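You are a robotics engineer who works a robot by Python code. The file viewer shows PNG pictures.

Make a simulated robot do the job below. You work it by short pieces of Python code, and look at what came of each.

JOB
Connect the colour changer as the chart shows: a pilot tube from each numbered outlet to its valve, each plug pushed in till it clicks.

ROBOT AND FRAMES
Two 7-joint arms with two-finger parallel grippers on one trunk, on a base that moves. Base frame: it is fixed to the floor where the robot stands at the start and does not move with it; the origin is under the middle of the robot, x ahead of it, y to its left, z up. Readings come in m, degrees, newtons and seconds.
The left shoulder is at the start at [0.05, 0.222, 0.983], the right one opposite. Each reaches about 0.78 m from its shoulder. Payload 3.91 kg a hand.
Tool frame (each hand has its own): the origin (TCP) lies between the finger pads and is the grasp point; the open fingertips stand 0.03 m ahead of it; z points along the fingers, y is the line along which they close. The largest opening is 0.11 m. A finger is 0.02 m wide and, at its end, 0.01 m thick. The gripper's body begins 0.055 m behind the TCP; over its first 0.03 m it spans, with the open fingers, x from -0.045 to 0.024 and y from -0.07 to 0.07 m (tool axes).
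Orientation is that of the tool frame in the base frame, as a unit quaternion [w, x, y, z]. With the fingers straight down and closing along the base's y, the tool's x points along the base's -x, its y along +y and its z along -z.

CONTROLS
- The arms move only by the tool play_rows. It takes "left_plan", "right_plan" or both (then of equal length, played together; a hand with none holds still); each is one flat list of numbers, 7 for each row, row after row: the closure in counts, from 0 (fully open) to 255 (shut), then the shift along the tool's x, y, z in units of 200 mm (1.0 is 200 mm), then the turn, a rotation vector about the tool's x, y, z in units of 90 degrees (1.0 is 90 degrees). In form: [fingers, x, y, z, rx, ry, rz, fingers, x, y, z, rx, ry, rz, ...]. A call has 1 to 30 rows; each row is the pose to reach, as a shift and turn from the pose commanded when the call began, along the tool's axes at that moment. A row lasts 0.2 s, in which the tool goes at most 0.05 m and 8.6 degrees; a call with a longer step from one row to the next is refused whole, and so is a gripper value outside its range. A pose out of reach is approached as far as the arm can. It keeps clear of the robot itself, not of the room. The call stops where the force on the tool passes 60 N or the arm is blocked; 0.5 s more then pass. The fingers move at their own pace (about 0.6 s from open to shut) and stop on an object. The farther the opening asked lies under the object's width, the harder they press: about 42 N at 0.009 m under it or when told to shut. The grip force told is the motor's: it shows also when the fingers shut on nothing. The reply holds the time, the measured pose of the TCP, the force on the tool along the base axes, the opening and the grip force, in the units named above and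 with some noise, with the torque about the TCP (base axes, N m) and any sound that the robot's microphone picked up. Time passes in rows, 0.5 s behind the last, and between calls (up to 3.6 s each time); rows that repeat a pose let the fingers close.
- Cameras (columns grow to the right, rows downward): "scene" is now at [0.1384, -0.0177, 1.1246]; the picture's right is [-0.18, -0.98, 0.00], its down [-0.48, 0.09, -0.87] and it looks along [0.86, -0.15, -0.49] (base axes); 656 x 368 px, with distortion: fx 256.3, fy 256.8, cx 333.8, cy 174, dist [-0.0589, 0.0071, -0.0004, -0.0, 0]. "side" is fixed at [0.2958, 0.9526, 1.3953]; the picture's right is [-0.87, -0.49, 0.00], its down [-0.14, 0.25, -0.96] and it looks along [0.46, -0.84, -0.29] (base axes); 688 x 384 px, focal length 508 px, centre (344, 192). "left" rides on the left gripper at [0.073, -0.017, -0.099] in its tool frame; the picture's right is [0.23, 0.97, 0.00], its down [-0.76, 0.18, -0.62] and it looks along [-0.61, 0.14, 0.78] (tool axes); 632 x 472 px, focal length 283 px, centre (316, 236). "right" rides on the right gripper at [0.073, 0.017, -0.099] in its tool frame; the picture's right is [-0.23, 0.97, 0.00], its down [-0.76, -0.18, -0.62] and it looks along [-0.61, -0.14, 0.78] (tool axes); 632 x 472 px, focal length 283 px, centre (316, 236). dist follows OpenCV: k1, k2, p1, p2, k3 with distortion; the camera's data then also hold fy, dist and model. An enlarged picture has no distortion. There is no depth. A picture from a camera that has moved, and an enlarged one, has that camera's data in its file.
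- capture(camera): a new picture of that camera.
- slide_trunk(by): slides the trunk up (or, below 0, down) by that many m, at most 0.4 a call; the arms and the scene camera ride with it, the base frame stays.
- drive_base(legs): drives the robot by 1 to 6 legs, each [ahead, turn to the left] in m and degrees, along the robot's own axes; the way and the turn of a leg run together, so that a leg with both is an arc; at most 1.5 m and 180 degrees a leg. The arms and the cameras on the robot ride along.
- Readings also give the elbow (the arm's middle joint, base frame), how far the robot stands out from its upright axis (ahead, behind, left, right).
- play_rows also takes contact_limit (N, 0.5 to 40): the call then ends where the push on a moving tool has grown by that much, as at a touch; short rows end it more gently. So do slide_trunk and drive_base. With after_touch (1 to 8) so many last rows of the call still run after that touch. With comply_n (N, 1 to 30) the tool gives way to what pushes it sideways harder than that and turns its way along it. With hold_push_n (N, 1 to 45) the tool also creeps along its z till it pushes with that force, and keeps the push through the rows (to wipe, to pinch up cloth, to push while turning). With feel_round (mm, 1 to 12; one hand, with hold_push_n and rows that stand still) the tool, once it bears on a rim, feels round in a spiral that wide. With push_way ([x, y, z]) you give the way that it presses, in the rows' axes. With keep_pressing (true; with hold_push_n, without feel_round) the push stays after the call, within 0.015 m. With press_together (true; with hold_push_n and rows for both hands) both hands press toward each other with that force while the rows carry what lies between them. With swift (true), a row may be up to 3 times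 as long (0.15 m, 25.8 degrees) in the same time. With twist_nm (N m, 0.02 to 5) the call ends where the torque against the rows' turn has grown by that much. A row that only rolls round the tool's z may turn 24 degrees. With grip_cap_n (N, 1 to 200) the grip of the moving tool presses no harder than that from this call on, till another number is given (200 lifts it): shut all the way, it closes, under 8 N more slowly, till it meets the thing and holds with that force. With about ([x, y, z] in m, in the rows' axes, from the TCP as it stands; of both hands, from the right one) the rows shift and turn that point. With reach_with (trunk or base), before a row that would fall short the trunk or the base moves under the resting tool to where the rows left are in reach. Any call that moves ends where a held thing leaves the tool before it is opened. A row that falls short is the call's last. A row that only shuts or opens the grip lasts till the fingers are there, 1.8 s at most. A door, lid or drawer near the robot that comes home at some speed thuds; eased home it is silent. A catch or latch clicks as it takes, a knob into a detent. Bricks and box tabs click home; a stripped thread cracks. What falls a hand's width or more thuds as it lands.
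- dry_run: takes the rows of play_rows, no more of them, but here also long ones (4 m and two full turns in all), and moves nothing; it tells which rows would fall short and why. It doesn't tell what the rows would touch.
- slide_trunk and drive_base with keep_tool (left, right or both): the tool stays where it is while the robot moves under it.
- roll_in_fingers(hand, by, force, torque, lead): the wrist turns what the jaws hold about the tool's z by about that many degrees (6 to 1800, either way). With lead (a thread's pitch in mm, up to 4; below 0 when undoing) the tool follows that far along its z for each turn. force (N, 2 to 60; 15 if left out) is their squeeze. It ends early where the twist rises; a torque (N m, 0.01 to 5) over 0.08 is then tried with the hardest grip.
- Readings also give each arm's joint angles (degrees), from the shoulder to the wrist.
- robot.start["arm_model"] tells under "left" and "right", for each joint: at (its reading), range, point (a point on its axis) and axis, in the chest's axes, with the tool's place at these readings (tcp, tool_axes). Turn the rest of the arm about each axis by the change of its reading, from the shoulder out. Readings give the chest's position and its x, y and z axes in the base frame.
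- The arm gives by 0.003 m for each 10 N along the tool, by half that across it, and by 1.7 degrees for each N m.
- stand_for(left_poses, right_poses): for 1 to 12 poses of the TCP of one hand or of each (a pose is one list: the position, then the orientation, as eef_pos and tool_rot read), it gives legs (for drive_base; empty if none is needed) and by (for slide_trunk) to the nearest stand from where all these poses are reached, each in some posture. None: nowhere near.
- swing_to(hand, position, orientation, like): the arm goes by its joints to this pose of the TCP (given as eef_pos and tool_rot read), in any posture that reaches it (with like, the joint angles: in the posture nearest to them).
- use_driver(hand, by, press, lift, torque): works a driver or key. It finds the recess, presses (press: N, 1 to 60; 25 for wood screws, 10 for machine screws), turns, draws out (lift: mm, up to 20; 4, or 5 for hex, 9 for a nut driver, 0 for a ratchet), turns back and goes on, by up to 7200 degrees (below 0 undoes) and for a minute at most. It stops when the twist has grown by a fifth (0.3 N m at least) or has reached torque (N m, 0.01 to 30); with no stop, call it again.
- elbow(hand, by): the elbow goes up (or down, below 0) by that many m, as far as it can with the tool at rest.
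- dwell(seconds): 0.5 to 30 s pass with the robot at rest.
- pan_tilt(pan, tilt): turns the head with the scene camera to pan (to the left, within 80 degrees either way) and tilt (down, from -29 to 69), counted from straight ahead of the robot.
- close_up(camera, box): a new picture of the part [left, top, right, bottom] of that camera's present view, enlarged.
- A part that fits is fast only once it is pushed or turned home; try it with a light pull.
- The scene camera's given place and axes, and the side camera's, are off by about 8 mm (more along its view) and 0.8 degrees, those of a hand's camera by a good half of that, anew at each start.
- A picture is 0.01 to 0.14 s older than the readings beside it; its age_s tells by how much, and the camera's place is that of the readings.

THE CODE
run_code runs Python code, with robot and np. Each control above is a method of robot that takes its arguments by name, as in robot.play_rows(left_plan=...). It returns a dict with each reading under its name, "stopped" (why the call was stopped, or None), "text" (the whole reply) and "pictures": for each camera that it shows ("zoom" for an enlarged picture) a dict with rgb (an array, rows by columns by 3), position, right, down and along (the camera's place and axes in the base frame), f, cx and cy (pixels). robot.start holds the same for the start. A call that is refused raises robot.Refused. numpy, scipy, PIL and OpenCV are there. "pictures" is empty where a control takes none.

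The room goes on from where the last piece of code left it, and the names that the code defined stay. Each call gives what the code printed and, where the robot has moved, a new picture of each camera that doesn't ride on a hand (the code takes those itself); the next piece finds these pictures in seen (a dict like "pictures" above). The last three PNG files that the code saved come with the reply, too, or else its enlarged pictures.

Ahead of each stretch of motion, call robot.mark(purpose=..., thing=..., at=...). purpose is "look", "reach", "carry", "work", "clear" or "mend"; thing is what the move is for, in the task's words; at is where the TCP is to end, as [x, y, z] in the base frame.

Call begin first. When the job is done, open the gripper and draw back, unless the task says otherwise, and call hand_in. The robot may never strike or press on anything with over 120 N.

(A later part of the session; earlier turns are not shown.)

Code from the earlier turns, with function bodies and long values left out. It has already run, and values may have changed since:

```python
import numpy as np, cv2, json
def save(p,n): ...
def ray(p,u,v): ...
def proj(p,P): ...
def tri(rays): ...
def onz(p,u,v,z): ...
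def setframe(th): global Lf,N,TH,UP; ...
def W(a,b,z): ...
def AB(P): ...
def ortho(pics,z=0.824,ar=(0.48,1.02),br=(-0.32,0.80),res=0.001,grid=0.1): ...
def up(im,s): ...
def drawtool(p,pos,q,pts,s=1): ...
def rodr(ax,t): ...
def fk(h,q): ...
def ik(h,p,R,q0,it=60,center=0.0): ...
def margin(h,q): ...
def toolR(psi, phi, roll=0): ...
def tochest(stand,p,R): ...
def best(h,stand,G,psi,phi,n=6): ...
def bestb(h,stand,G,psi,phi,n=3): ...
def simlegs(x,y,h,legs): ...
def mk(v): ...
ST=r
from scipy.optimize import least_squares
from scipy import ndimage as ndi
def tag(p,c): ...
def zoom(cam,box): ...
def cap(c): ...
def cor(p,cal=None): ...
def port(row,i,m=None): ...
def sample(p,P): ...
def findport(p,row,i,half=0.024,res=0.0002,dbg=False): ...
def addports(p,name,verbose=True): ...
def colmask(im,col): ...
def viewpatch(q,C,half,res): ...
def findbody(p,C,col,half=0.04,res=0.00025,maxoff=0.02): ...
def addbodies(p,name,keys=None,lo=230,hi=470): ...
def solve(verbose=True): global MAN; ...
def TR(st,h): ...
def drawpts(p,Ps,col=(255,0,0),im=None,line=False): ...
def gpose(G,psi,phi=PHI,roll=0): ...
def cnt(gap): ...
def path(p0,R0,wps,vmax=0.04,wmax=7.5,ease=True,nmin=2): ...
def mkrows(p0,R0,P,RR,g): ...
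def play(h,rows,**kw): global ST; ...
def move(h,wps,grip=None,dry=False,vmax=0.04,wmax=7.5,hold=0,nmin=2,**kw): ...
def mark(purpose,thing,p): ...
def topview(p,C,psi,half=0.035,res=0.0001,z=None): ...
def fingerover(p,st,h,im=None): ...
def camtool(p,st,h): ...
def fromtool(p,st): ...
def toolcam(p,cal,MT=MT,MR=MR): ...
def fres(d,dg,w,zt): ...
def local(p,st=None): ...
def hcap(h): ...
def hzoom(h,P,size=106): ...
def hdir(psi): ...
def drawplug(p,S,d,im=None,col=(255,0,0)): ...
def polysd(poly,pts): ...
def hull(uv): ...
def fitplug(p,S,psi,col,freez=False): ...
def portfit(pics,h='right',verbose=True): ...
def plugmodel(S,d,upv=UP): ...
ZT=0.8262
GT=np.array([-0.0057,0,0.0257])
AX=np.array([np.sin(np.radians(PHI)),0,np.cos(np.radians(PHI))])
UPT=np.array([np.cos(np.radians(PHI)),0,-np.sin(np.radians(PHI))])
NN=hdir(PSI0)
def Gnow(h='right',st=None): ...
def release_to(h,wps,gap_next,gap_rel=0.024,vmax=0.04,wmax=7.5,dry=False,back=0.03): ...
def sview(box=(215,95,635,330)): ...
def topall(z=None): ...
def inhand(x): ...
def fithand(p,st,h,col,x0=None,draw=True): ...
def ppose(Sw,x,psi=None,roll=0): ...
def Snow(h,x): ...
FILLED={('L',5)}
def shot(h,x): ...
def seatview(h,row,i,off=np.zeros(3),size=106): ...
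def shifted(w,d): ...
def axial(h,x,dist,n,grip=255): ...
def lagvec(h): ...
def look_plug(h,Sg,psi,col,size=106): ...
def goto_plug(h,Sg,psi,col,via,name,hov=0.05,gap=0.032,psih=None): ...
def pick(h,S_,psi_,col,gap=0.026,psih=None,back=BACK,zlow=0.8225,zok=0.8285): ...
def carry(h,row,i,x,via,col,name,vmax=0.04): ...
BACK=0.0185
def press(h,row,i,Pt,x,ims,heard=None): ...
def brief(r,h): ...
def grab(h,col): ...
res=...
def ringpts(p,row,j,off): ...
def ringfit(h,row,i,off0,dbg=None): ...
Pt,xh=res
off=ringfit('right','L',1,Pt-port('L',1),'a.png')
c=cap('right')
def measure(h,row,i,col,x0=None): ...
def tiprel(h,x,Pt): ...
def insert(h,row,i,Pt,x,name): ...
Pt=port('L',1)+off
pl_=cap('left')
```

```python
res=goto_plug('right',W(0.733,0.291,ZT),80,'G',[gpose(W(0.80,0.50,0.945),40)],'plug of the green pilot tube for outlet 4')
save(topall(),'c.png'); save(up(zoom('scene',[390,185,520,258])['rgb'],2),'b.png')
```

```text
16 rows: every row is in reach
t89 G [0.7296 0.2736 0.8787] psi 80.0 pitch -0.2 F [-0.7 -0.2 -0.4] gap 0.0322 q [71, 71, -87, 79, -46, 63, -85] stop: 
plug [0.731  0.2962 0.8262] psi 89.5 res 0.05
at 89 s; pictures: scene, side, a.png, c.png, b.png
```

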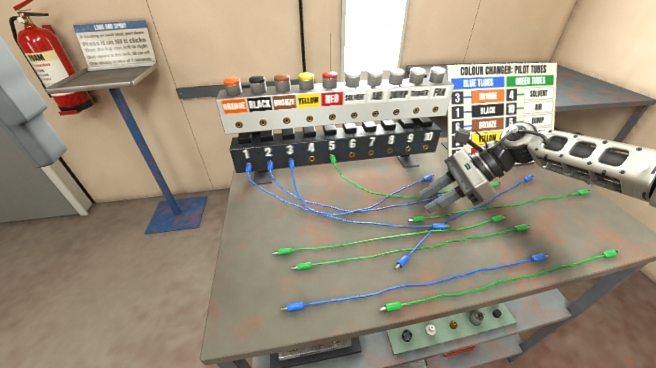

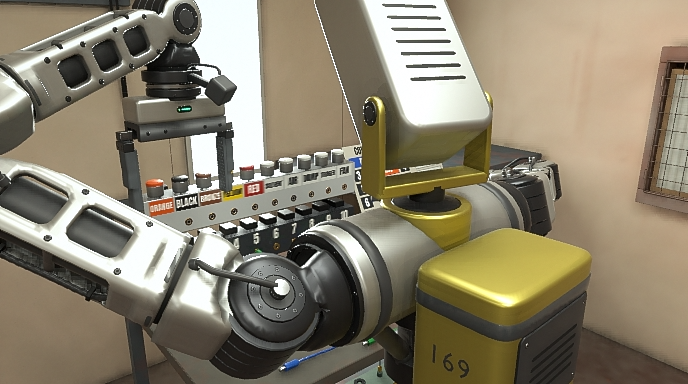

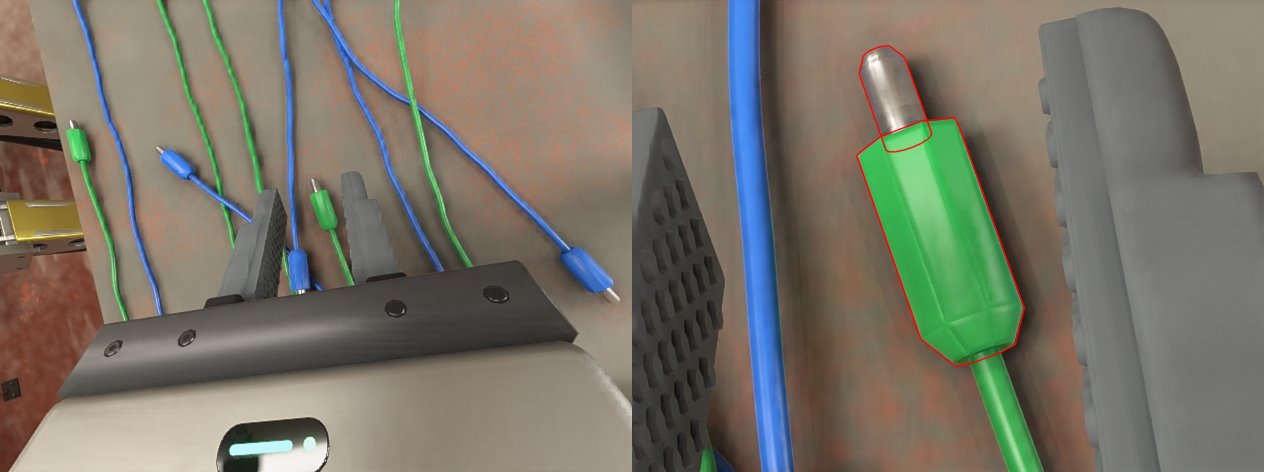

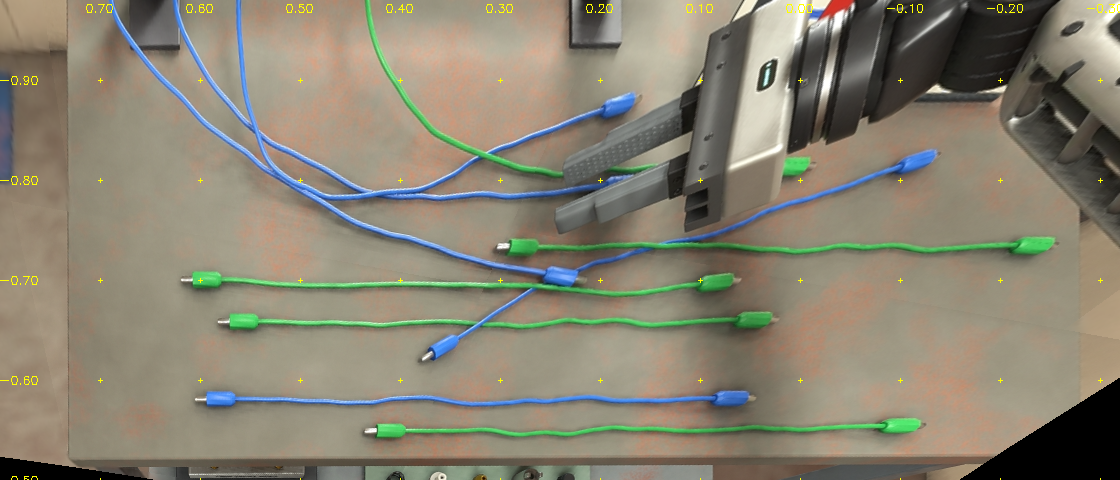

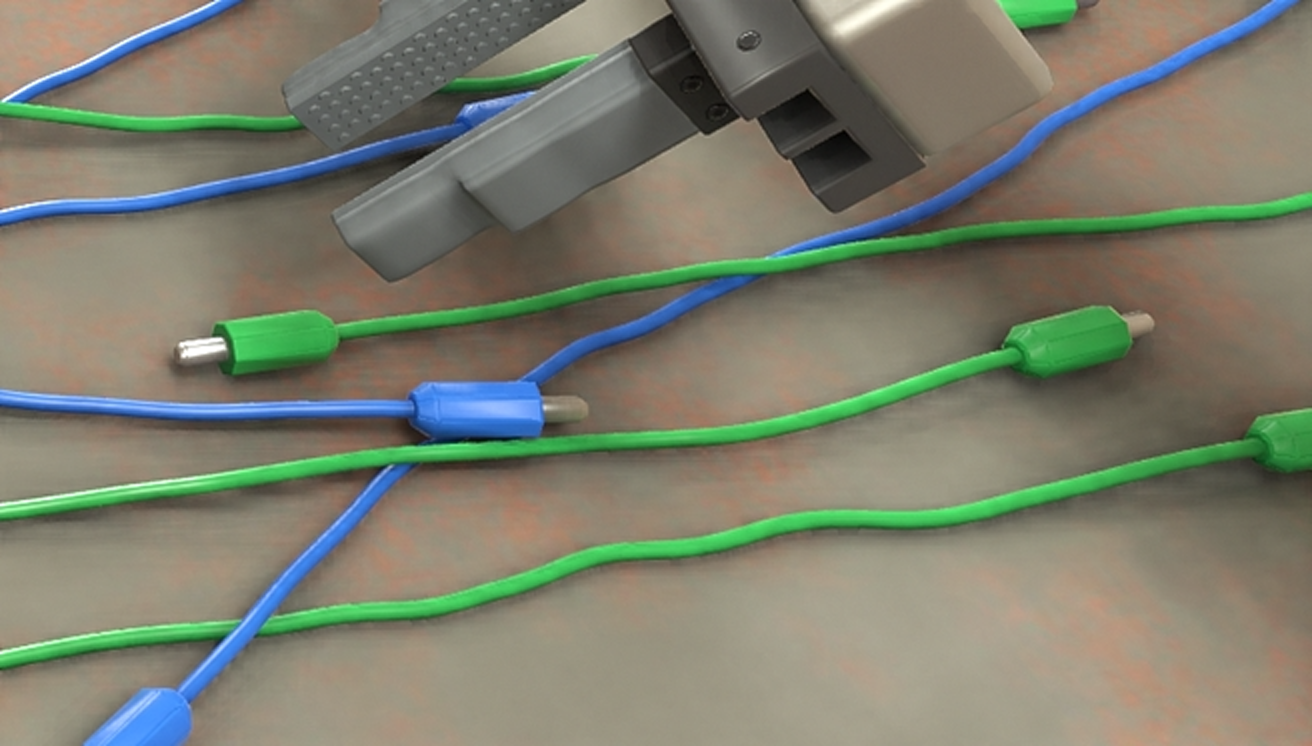

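```python
S_,psi_,e=res
xh=pick('right',S_+0.0015*N,psi_,'G',gap=0.0205,back=BACK)
if xh is not None:
    G0=Gnow(); res=carry('right','L',4,xh,[gpose(G0+0.04*UP+0.015*Lf+0.005*N,87),gpose(W(0.765,0.42,0.915),58),gpose(W(0.825,0.497,0.91),15)],'G','green pilot tube plug to outlet 4',vmax=0.032)
```

```text
t93 G [0.7327 0.275  0.8263] psi 89.8 pitch 0.0 F [ 0.6  0.1 -0.2] gap 0.0202 q [70, 63, -92, 66, -41, 69, -100] stop: stopped in row 8 (right hand): the force on the tool changed by as much as 
t93 G [0.7326 0.2749 0.8263] psi 89.8 pitch 0.0 F [ 0.7 -0.   0.8] gap 0.0114 q [70, 63, -92, 66, -41, 69, -100] stop: 
in hand: f 20.7 y -0.9 u -2.3 yaw 2.3 pitch -0.4 | tip f 32.6 y 0.4 u -2.5 | n 70 res 0.10
16 rows: every row is in reach
t97 G [0.879  0.5075 0.8936] psi 0.1 pitch -0.0 F [-0.3  0.5 -0.3] gap 0.0114 q [83, 25, -98, 84, -139, 63, 78] stop: 
ringfit [(2, 20), (3, 24), (4, 72), (5, 27), (6, 72)] offset mm [ 0.4663 -1.9298  0.1657] R 8.38 res 0.09
in hand: f 19.6 y -0.1 u -0.5 yaw 0.3 pitch 0.7 | tip f 31.6 y 0.1 u -0.1 | n 60 res 0.06
tip rel port mm [-13.848    1.3317  -0.8926]
at 97 s; pictures: scene, side, c.png, a.png
```

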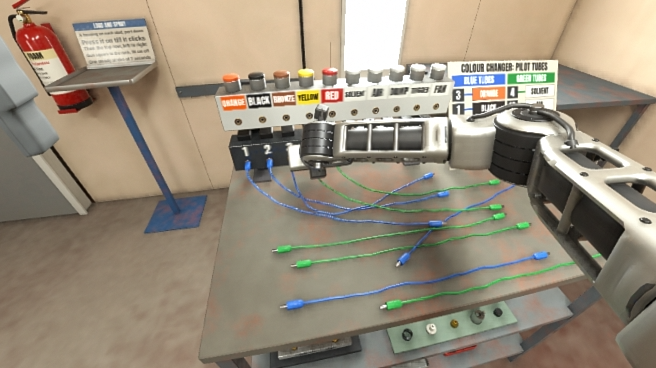

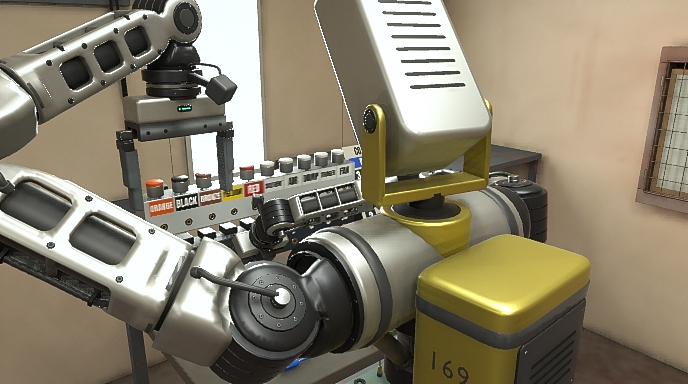

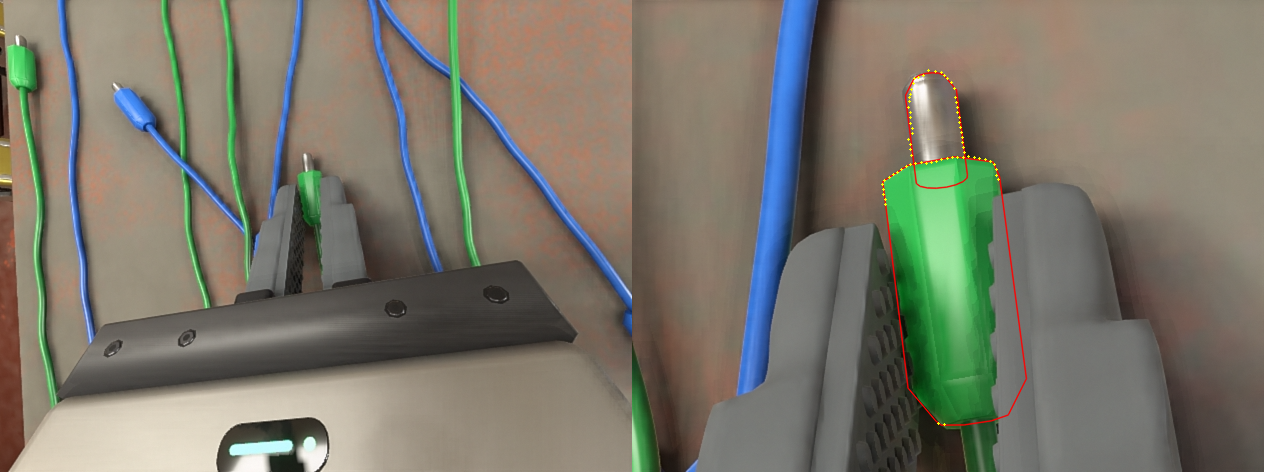

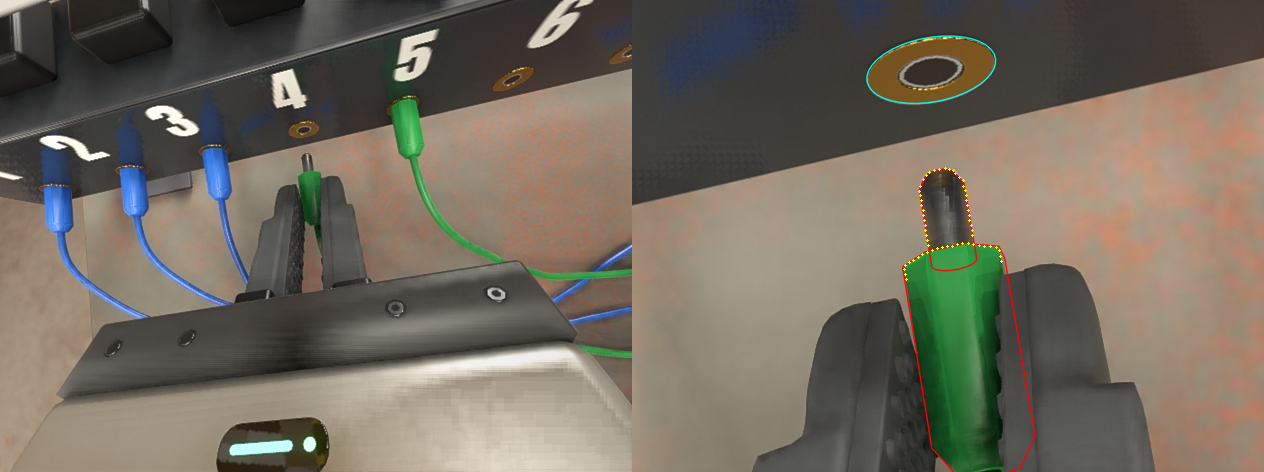

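```python
Pt,xh=res; ok=insert('right','L',4,Pt,xh,'green outlet 4')
save(topall(),'c.png'); save(up(zoom('scene',[400,165,530,238])['rgb'],2),'a.png'); print(ST['chest position'],ST['trunk travel left (down, up)'])
```

```text
t99 G [0.8993 0.5067 0.8949] psi 0.3 pitch -0.1 F [ 1.1 -0.7  0.5] gap 0.0114 q [83, 23, -98, 78, -137, 59, 75] stop: stopped in row 8 (right hand): the force on the tool changed by as much as 
rel mm [-5.616   0.7164  0.379 ]
t101 G [0.9039 0.507  0.8957] psi 0.1 pitch -0.4 F [-5.2 -2.3  1.8] gap 0.0114 q [83, 22, -97, 76, -136, 59, 74] stop: stopped in row 8 (right hand): the force on the tool changed by as much as 
   > heard: snap
rel mm [-0.9834  0.9064  1.0737]
t102 G [0.9039 0.5067 0.8954] psi 0.3 pitch 0.1 F [ 1.6 -0.6 -1. ] gap 0.0114 q [83, 23, -97, 76, -137, 59, 74] stop: 
pull 3.4 mm, rel [-0.9782  0.652   0.9828]
OK
[0.4432, 0.4399, 1.1449] [-0.387, 0.096]
at 102 s; pictures: scene, side, b.png, c.png, a.png
```

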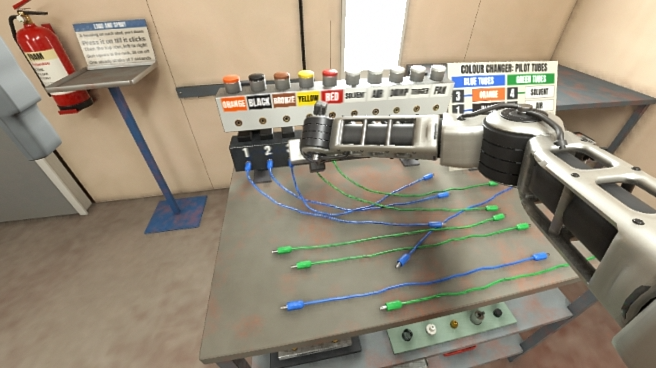

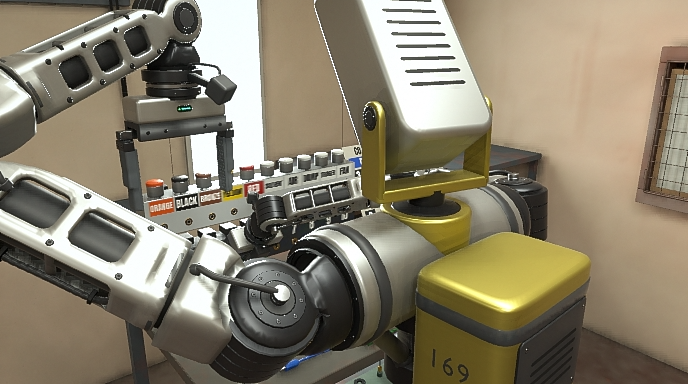

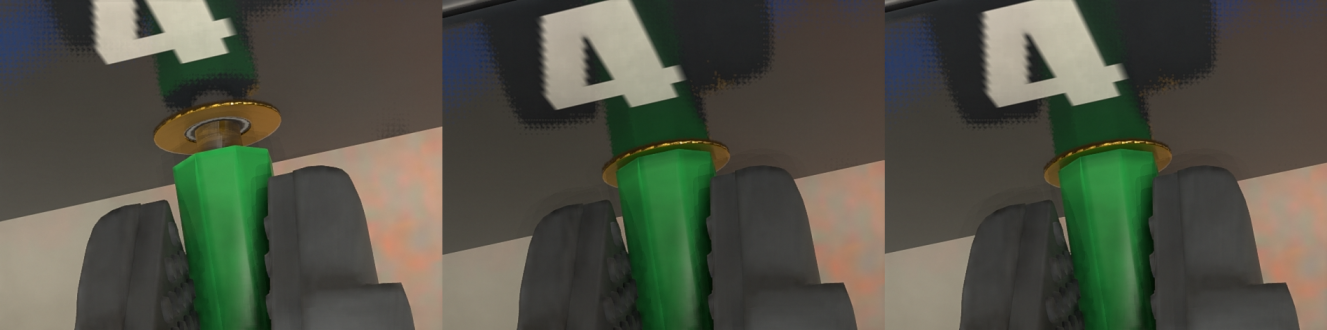

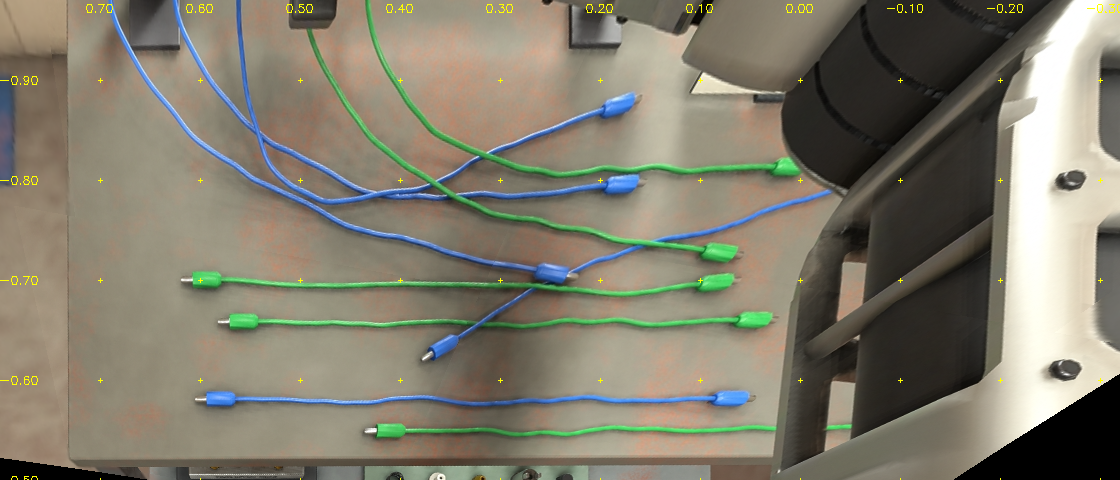

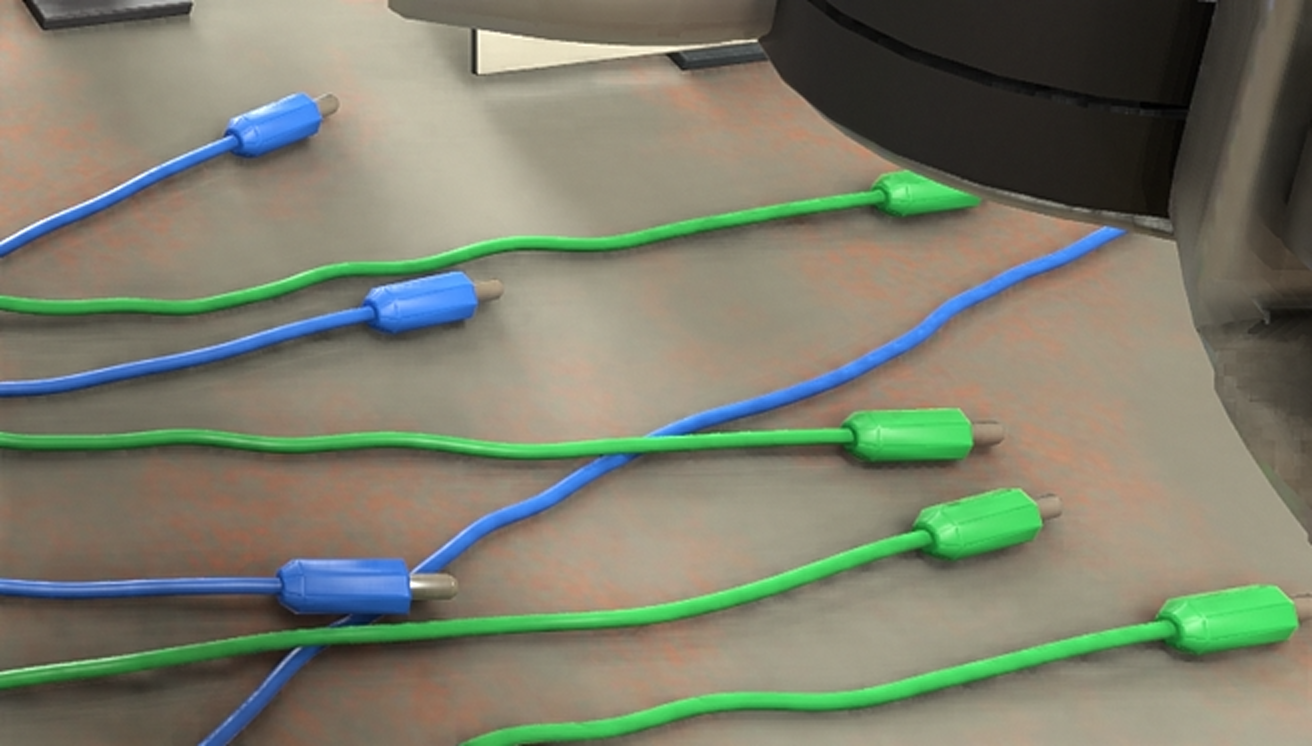

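```python
def splug(Sg,psi,col,size=70):
    u,v=proj(cor(cap('scene')),Sg-0.008*hdir(psi))[0]; p=zoom('scene',[u-55,v-31,u+55,v+31])
    S_,psi_,e=fitplug(p,Sg,psi,col); print('scene plug',AB(S_),'psi %.1f res %.2f'%(psi_,e)); return S_,psi_,drawplug(p,S_,hdir(psi_))
o=[splug(W(0.704,0.236,ZT+0.002),-100,'B'),splug(W(0.880,0.168,ZT),-73,'B'),splug(W(0.797,0.165,ZT),-88,'B')]
save(np.vstack([x[2][60:310] for x in o]),'a.png')
for G,psi in [(W(0.707,0.254,ZT),-100),(W(0.875,0.185,ZT),-55),(W(0.797,0.183,ZT),-88)]:
    release_to('right',[gpose(W(0.83,0.40,0.95),-35),gpose(G+0.05*UP,psi),gpose(G,psi)],0.032,dry=True)
    print([ (round(m),np.round(q)) for m,q in bestb('right',(0.24,0.577,3.7,1.145),AB(G),psi,45)[:2]])
```

```text
scene plug [0.7036 0.2377 0.8282] psi -100.2 res 0.19
scene plug [0.878  0.1713 0.8262] psi -72.9 res 0.18
scene plug [0.7973 0.167  0.8262] psi -84.6 res 0.24
19 rows: every row is in reach
[(12, array([  85.,   36., -115.,   84., -111.,  103.,  155.])), (12, array([  85.,   36., -115.,   84., -111.,  103.,  155.]))]
17 rows: every row is in reach
[(29, array([  82.,   40., -110.,   66., -135.,   68.,  106.])), (29, array([  81.,   40., -110.,   66., -135.,   68.,  106.]))]
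18 rows: every row is in reach
[(24, array([  82.,   36., -110.,   65., -123.,   91.,  129.])), (24, array([  82.,   36., -110.,   65., -123.,   91.,  129.]))]
at 102 s; pictures: scene, side, a.png
```

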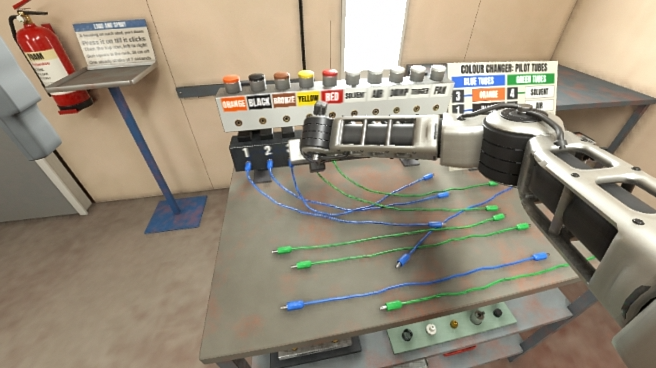

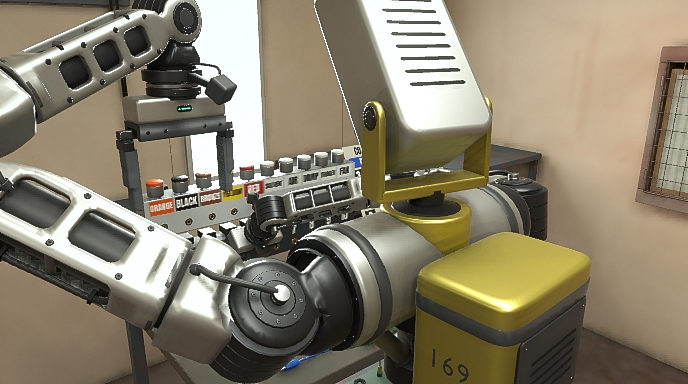

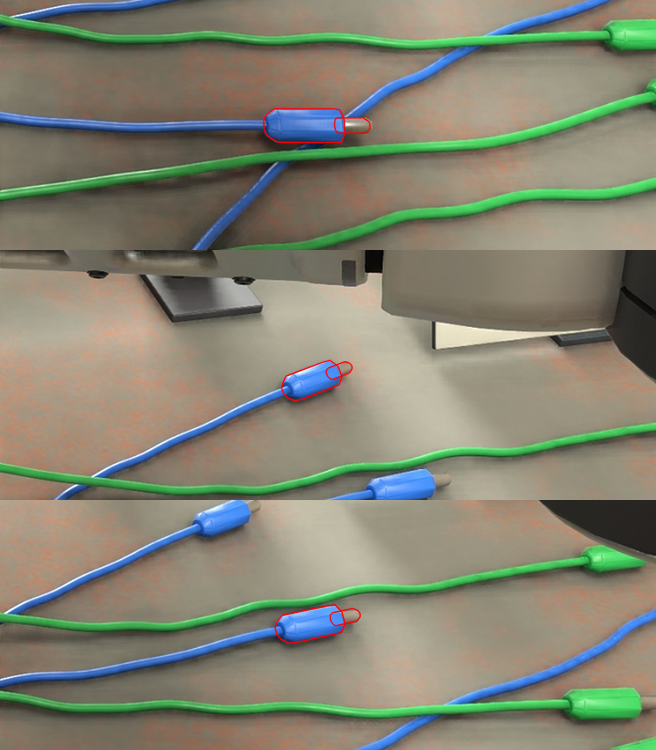

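```python
res=goto_plug('right',W(0.7036,0.2377,ZT+0.002),-100,'B',[gpose(W(0.80,0.39,0.945),-45)],'free plug of the blue tube from outlet 1')
print(ST['chest position'])
```

```text
18 rows: every row is in reach
t106 G [0.7076 0.2568 0.8774] psi -100.1 pitch -0.2 F [0.4 0.4 0. ] gap 0.0322 q [93, 38, -115, 89, -106, 107, 154] stop: 
plug [0.6996 0.2414 0.8282] psi -104.0 res 0.12
[0.4422, 0.4392, 1.1414]
at 106 s; pictures: scene, side, a.png
```

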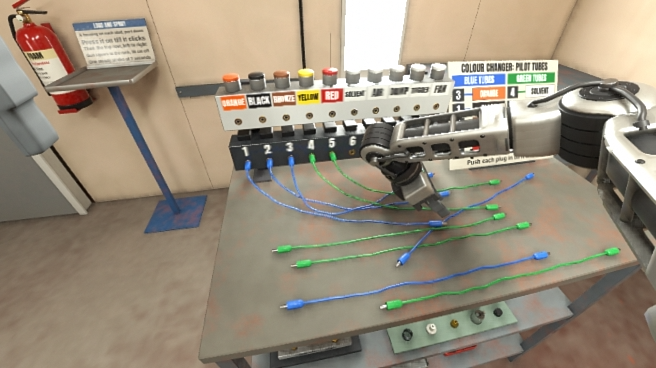

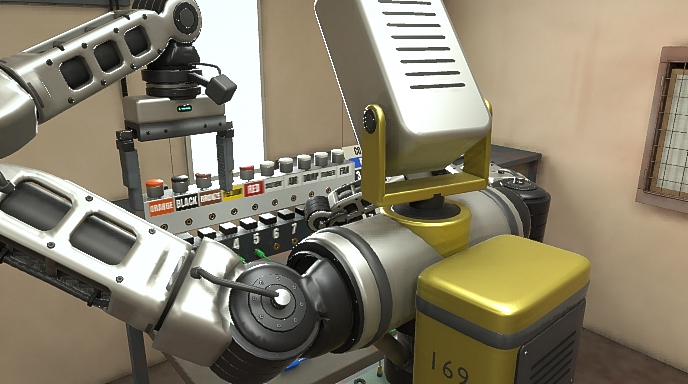

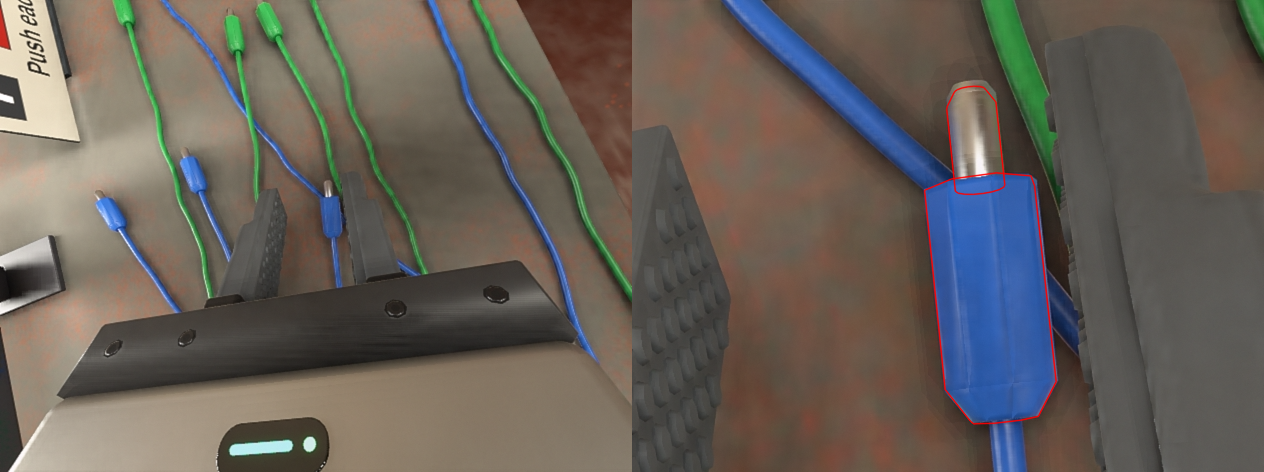

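```python
S_,psi_,e=res
G=S_-BACK*hdir(psi_); lft=hdir(-10)
def atz(P,z): P=P.copy(); P[2]=z; return P
wps=[gpose(atz(G,0.846),-100),gpose(atz(G+0.001*lft,0.8345),-100),gpose(atz(G+0.010*lft,0.8325),-100),gpose(atz(G+0.017*lft,0.8305),-100),gpose(atz(G+0.0165*lft,0.8225),-100)]
p0,R0=TR(ST,'right'); P1,RR,_,_=path(p0,R0,wps[:1],0.02,7.5,ease=False); P2,RR2,_,_=path(*wps[0],wps[1:],0.0045,7.5,ease=False)
r=play('right',mkrows(p0,R0,np.vstack([P1,P2]),np.concatenate([RR,RR2]),cnt(0.021)),contact_limit=3)
pp,R=TR(ST,'right'); p=hzoom('right',pp+R@(GT+0.008*AX),140)
S2,psi2,e=fitplug(p,atz(Gnow()+0.0185*hdir(-100),ZT),-100,'B'); print(AB(S2),psi2,e,(R.T@(S2-pp)-GT)@AX)
u,v=proj(cor(cap('scene')),Gnow())[0]
save(np.hstack([hcap('right')['rgb'],drawplug(p,S2,hdir(psi2))]),'a.png'); save(up(zoom('scene',[u-55,v-31,u+55,v+31])['rgb'],1.5),'b.png')
```

```text
t109 G [0.7195 0.2569 0.833 ] psi -99.7 pitch 0.0 F [-1.1 -0.3  1.8] gap 0.0214 q [87, 35, -116, 81, -108, 102, 153] stop: stopped in row 10 (right hand): the force on the tool changed by as much as
[0.7136 0.2393 0.8262] -99.25360707928976 0.41358491898132643 0.018339920922968423
at 109 s; pictures: scene, side, a.png, b.png
```

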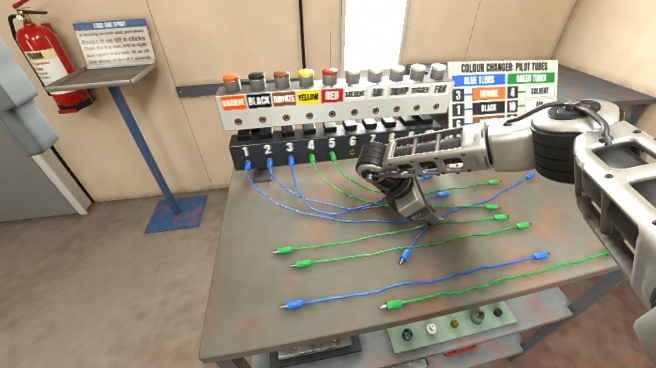

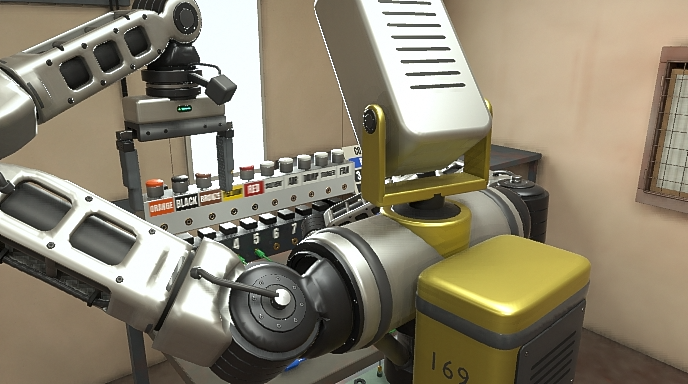

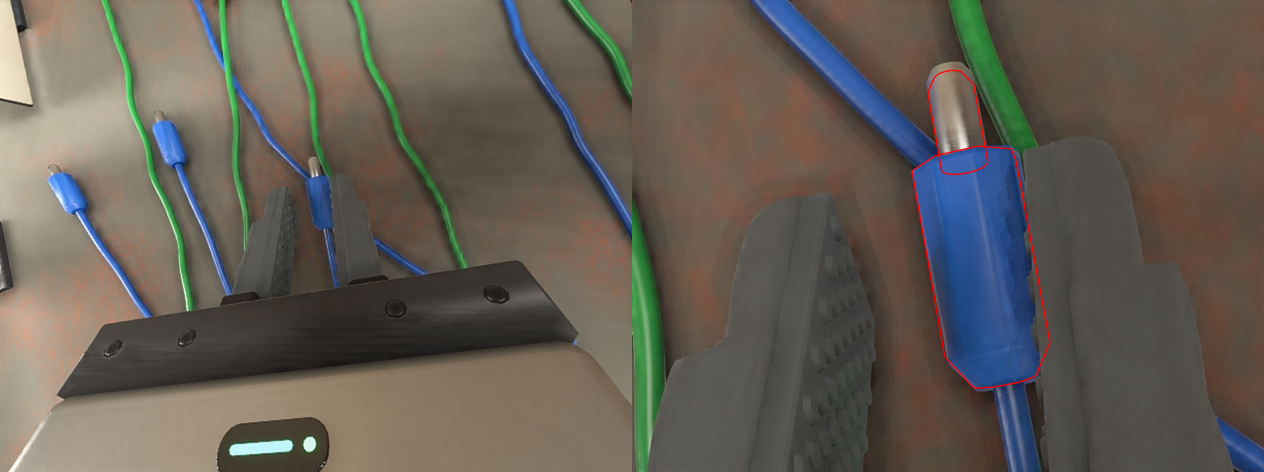

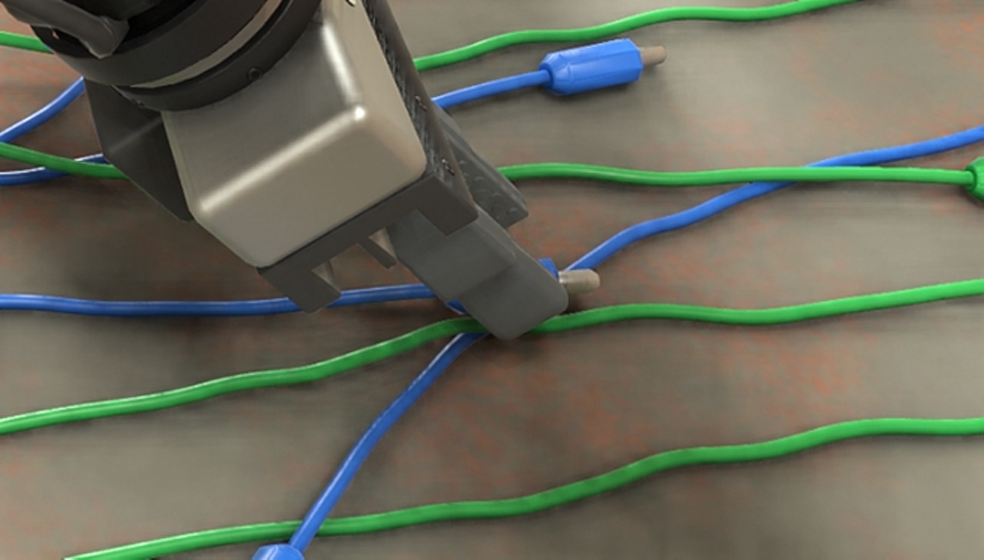

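```python
mark('mend','slide the blue plug off the tube crossing',gpose(atz(Gnow()+0.009*lft,ZT),-100)[0])
G=Gnow()
wps=[gpose(atz(G,0.836),-100),gpose(atz(G+0.007*lft,0.8355),-100),gpose(atz(G+0.013*lft,0.8345),-100),gpose(atz(G+0.0105*lft,0.832),-100),gpose(atz(G+0.0105*lft,0.8225),-100)]
p0,R0=TR(ST,'right'); P2,RR2,_,_=path(p0,R0,wps,0.0035,7.5,ease=False)
r=play('right',mkrows(p0,R0,P2,RR2,cnt(0.018)),contact_limit=3)
pp,R=TR(ST,'right'); p=hzoom('right',pp+R@(GT+0.008*AX),140)
S2,psi2,e=fitplug(p,atz(Gnow()+0.0185*hdir(-100),ZT),-100,'B'); print(AB(S2),psi2,e,(R.T@(S2-pp)-GT)@AX)
u,v=proj(cor(cap('scene')),Gnow())[0]
save(np.hstack([hcap('right')['rgb'],drawplug(p,S2,hdir(psi2))]),'a.png'); save(up(zoom('scene',[u-55,v-31,u+55,v+31])['rgb'],1.5),'b.png')
```

```text
t111 G [0.7309 0.254  0.8297] psi -100.0 pitch 0.1 F [0.1 0.8 0.8] gap 0.0184 q [86, 33, -116, 78, -109, 101, 151] stop: stopped in row 9 (right hand): the force on the tool changed by as much as 
[0.7302 0.2406 0.8262] -93.37311468990559 0.08072066137208057 0.013271310575157977
at 111 s; pictures: scene, side, a.png, b.png
```

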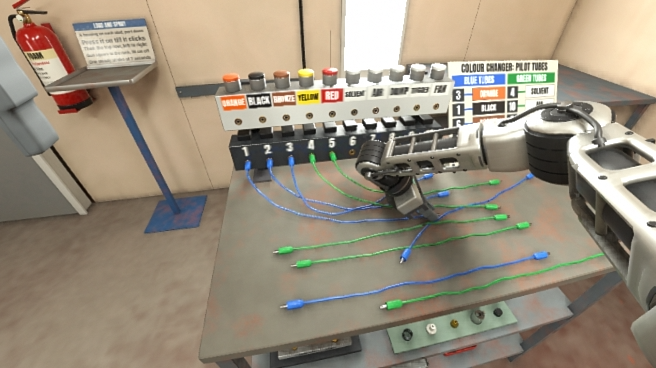

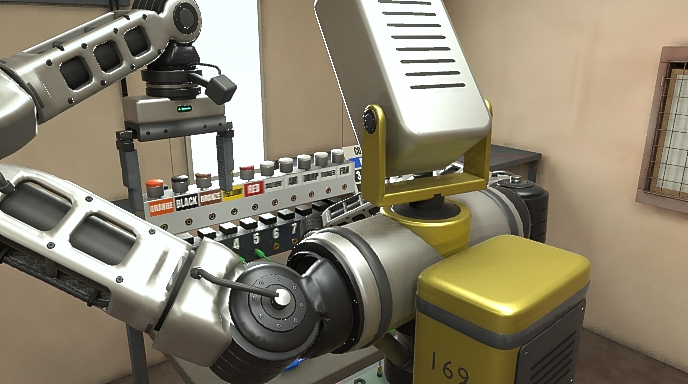

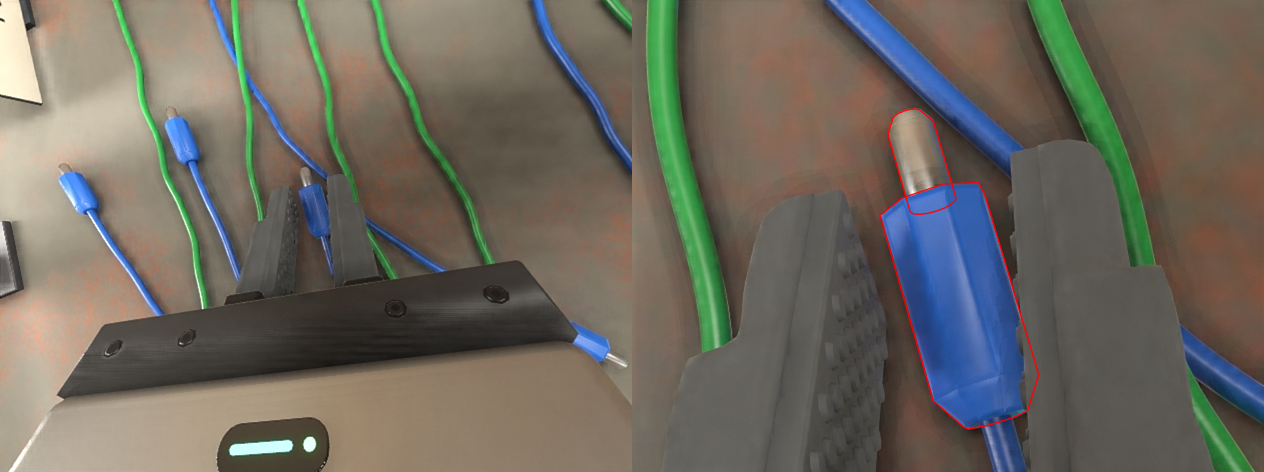

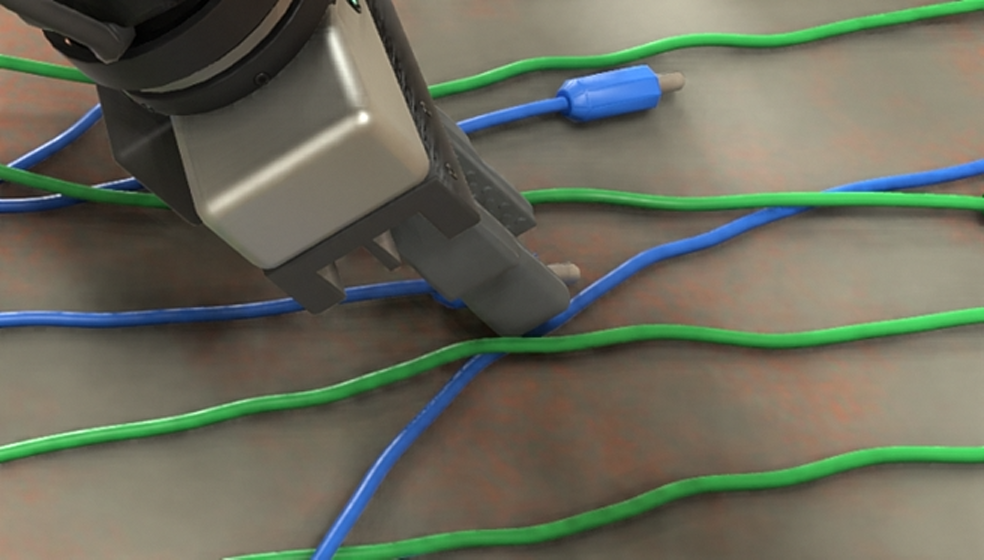

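```python
G=Gnow(); G2=S2-0.019*hdir(-97)+0.0008*lft
mark('reach','free plug of the blue tube from outlet 1',gpose(atz(G2,ZT),-98)[0])
wps=[gpose(atz(G*0.6+G2*0.4,0.8315),-99.5),gpose(atz(G2,0.830),-98),gpose(atz(G2,0.8225),-98)]
p0,R0=TR(ST,'right'); P2,RR2,_,_=path(p0,R0,wps,0.003,7.5,ease=False)
r=play('right',mkrows(p0,R0,P2,RR2,cnt(0.018)),contact_limit=3)
xh=None
if Gnow()[2]<0.8285: xh=grab('right','B')
else:
    pp,R=TR(ST,'right'); save(hzoom('right',pp+R@(GT+0.008*AX),140),'a.png')
```

```text
t113 G [0.7337 0.2586 0.8261] psi -98.2 pitch 0.0 F [-0.3 -0.   0.4] gap 0.0184 q [86, 33, -116, 77, -109, 101, 150] stop: stopped in row 5 (right hand): the force on the tool changed by as much as 
t114 G [0.7337 0.2585 0.8262] psi -98.2 pitch 0.0 F [0.4 0.1 0.5] gap 0.0111 q [86, 33, -116, 77, -109, 101, 150] stop: 
in hand: f 17.5 y -0.0 u 0.3 yaw 1.6 pitch 0.5 | tip f 29.5 y 0.8 u 0.5 | n 66 res 0.01
at 114 s; pictures: scene, side, c.png
```

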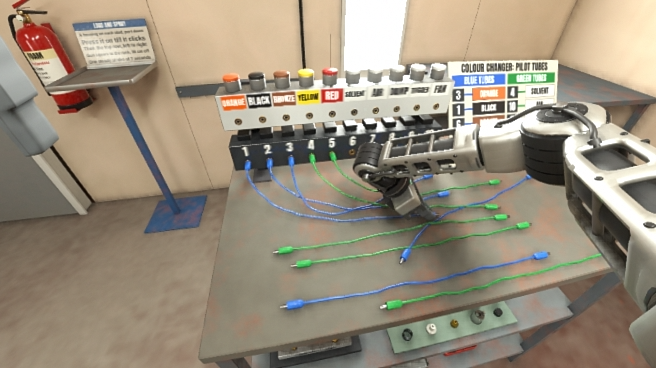

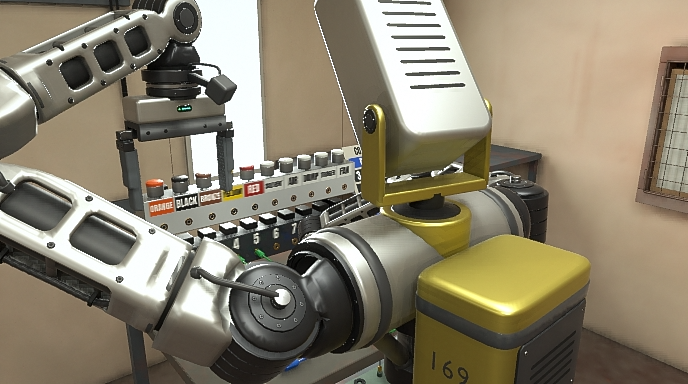

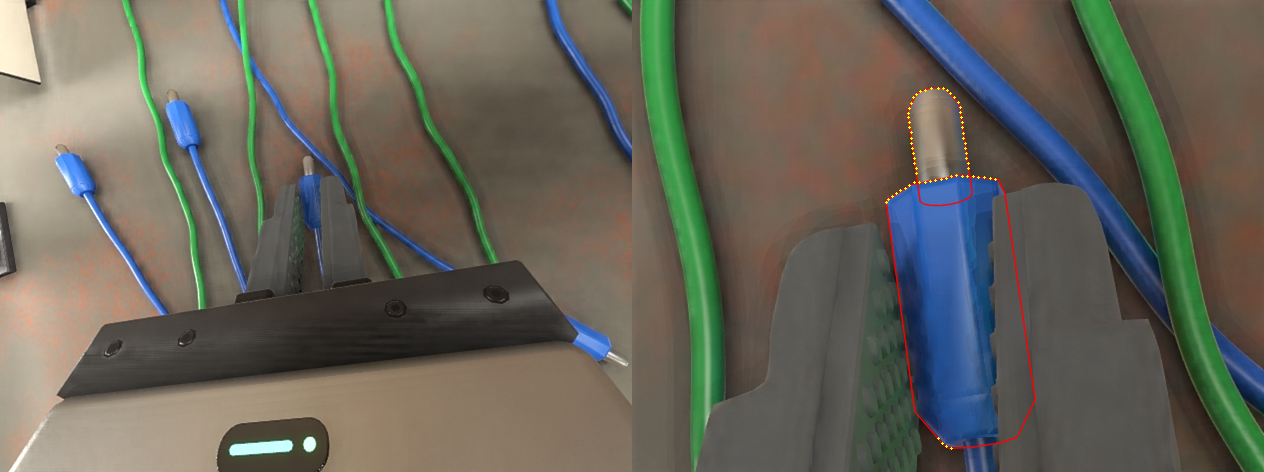

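```python
G0=Gnow()
res=carry('right','U',2,xh,[gpose(G0+0.04*UP+0.02*Lf,-95),gpose(W(0.765,0.42,0.975),-55),gpose(W(0.825,0.59,1.015),-10)],'B','blue tube from outlet 1 to the BLACK valve',vmax=0.036)
```

```text
16 rows: every row is in reach
t117 G [0.8789 0.617  1.0104] psi 0.3 pitch -0.1 F [-0.2  0.2  0.1] gap 0.0111 q [103, 6, -105, 71, -117, 66, 78] stop: 
ringfit [(1, 72), (2, 72), (3, 72), (4, 72)] offset mm [ 0.5508 -0.7079  0.5495] R 8.23 res 0.09
in hand: f 17.4 y -0.1 u 0.3 yaw 1.6 pitch 0.5 | tip f 29.4 y 0.8 u 0.5 | n 55 res 0.06
tip rel port mm [-15.9486   1.0127   1.0849]
at 117 s; pictures: scene, side, a.png
```

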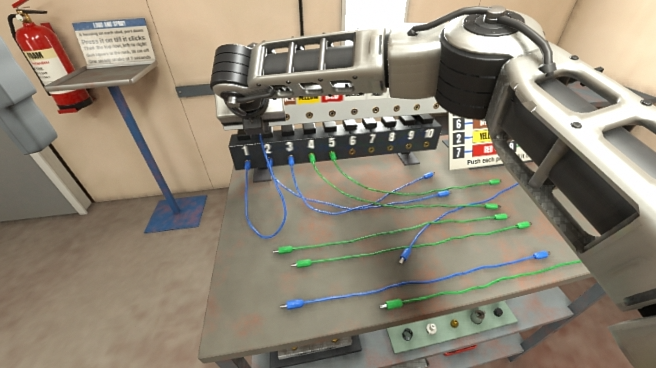

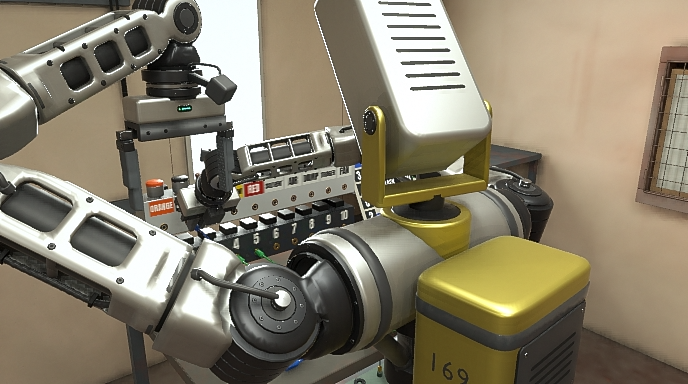

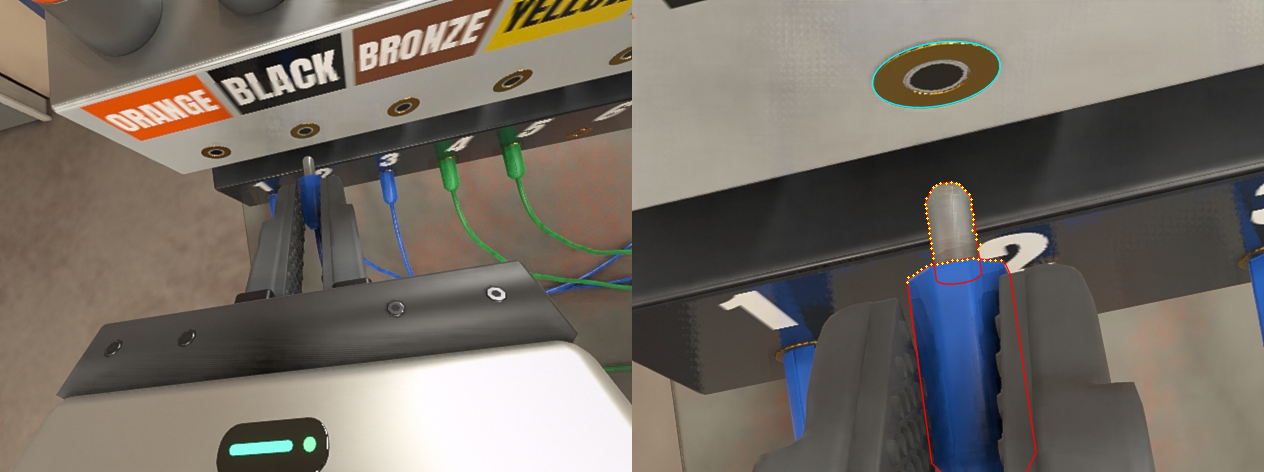

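```python
def press(h,row,i,Pt,x,ims,heard=None):
    r=play(h,axial(h,x,0.018,8),contact_limit=20); rel=AB(Snow(h,x)-Pt)*1e3; print('rel mm',rel); heard=heard or r.get('heard'); ims.append(shot(h,x))
    if not heard: return False
    F=np.array(r[h+'_wrist_force'])@NN; d=float(np.clip((4-F)*0.00043,0.0016,0.005))
    r=play(h,axial(h,x,-d,2)); rel2=AB(Snow(h,x)-Pt)*1e3; print('pull %.1f mm, rel'%(d*1e3),rel2); ims.append(shot(h,x))
    ok=rel2[0]>rel[0]-1.2 and not r.get('heard')
    if ok: FILLED.add((row,i))
    return ok
Pt,xh=res; ok=insert('right','U',2,Pt,xh,'BLACK valve')
if ok:
    res=goto_plug('right',W(0.878,0.1713,ZT),-73,'B',[gpose(W(0.835,0.50,1.03),-15),gpose(W(0.845,0.28,0.95),-48)],'free plug of the blue tube from outlet 3',gap=0.034,psih=-55)
```

```text
t120 G [0.901  0.6144 1.0097] psi 1.4 pitch 0.0 F [-0.2 -0.3  0.5] gap 0.0111 q [101, 5, -104, 65, -116, 63, 72] stop: stopped in row 9 (right hand): the force on the tool changed by as much as 
rel mm [-5.9177 -1.0659  0.4593]
t122 G [0.9064 0.6149 1.0096] psi 1.4 pitch -0.3 F [-5.7 -0.7  1.7] gap 0.0111 q [101, 4, -104, 62, -115, 63, 70] stop: stopped in row 8 (right hand): the force on the tool changed by as much as 
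   > heard: snap
rel mm [-0.4404 -0.5212  0.2809]
t122 G [0.9055 0.6135 1.009 ] psi 1.6 pitch 0.5 F [2.1 0.5 1.7] gap 0.0111 q [101, 5, -104, 64, -116, 63, 71] stop: 
pull 4.2 mm, rel [-1.4262 -1.8936 -0.0896]
OK
16 rows: every row is in reach
t126 G [0.8721 0.1888 0.8758] psi -54.9 pitch -0.0 F [ 0.2  0.1 -0.3] gap 0.0344 q [92, 41, -117, 72, -127, 71, 104] stop: 
plug [0.8754 0.1743 0.8262] psi -72.2 res 0.04
at 126 s; pictures: scene, side, b.png, a.png
```

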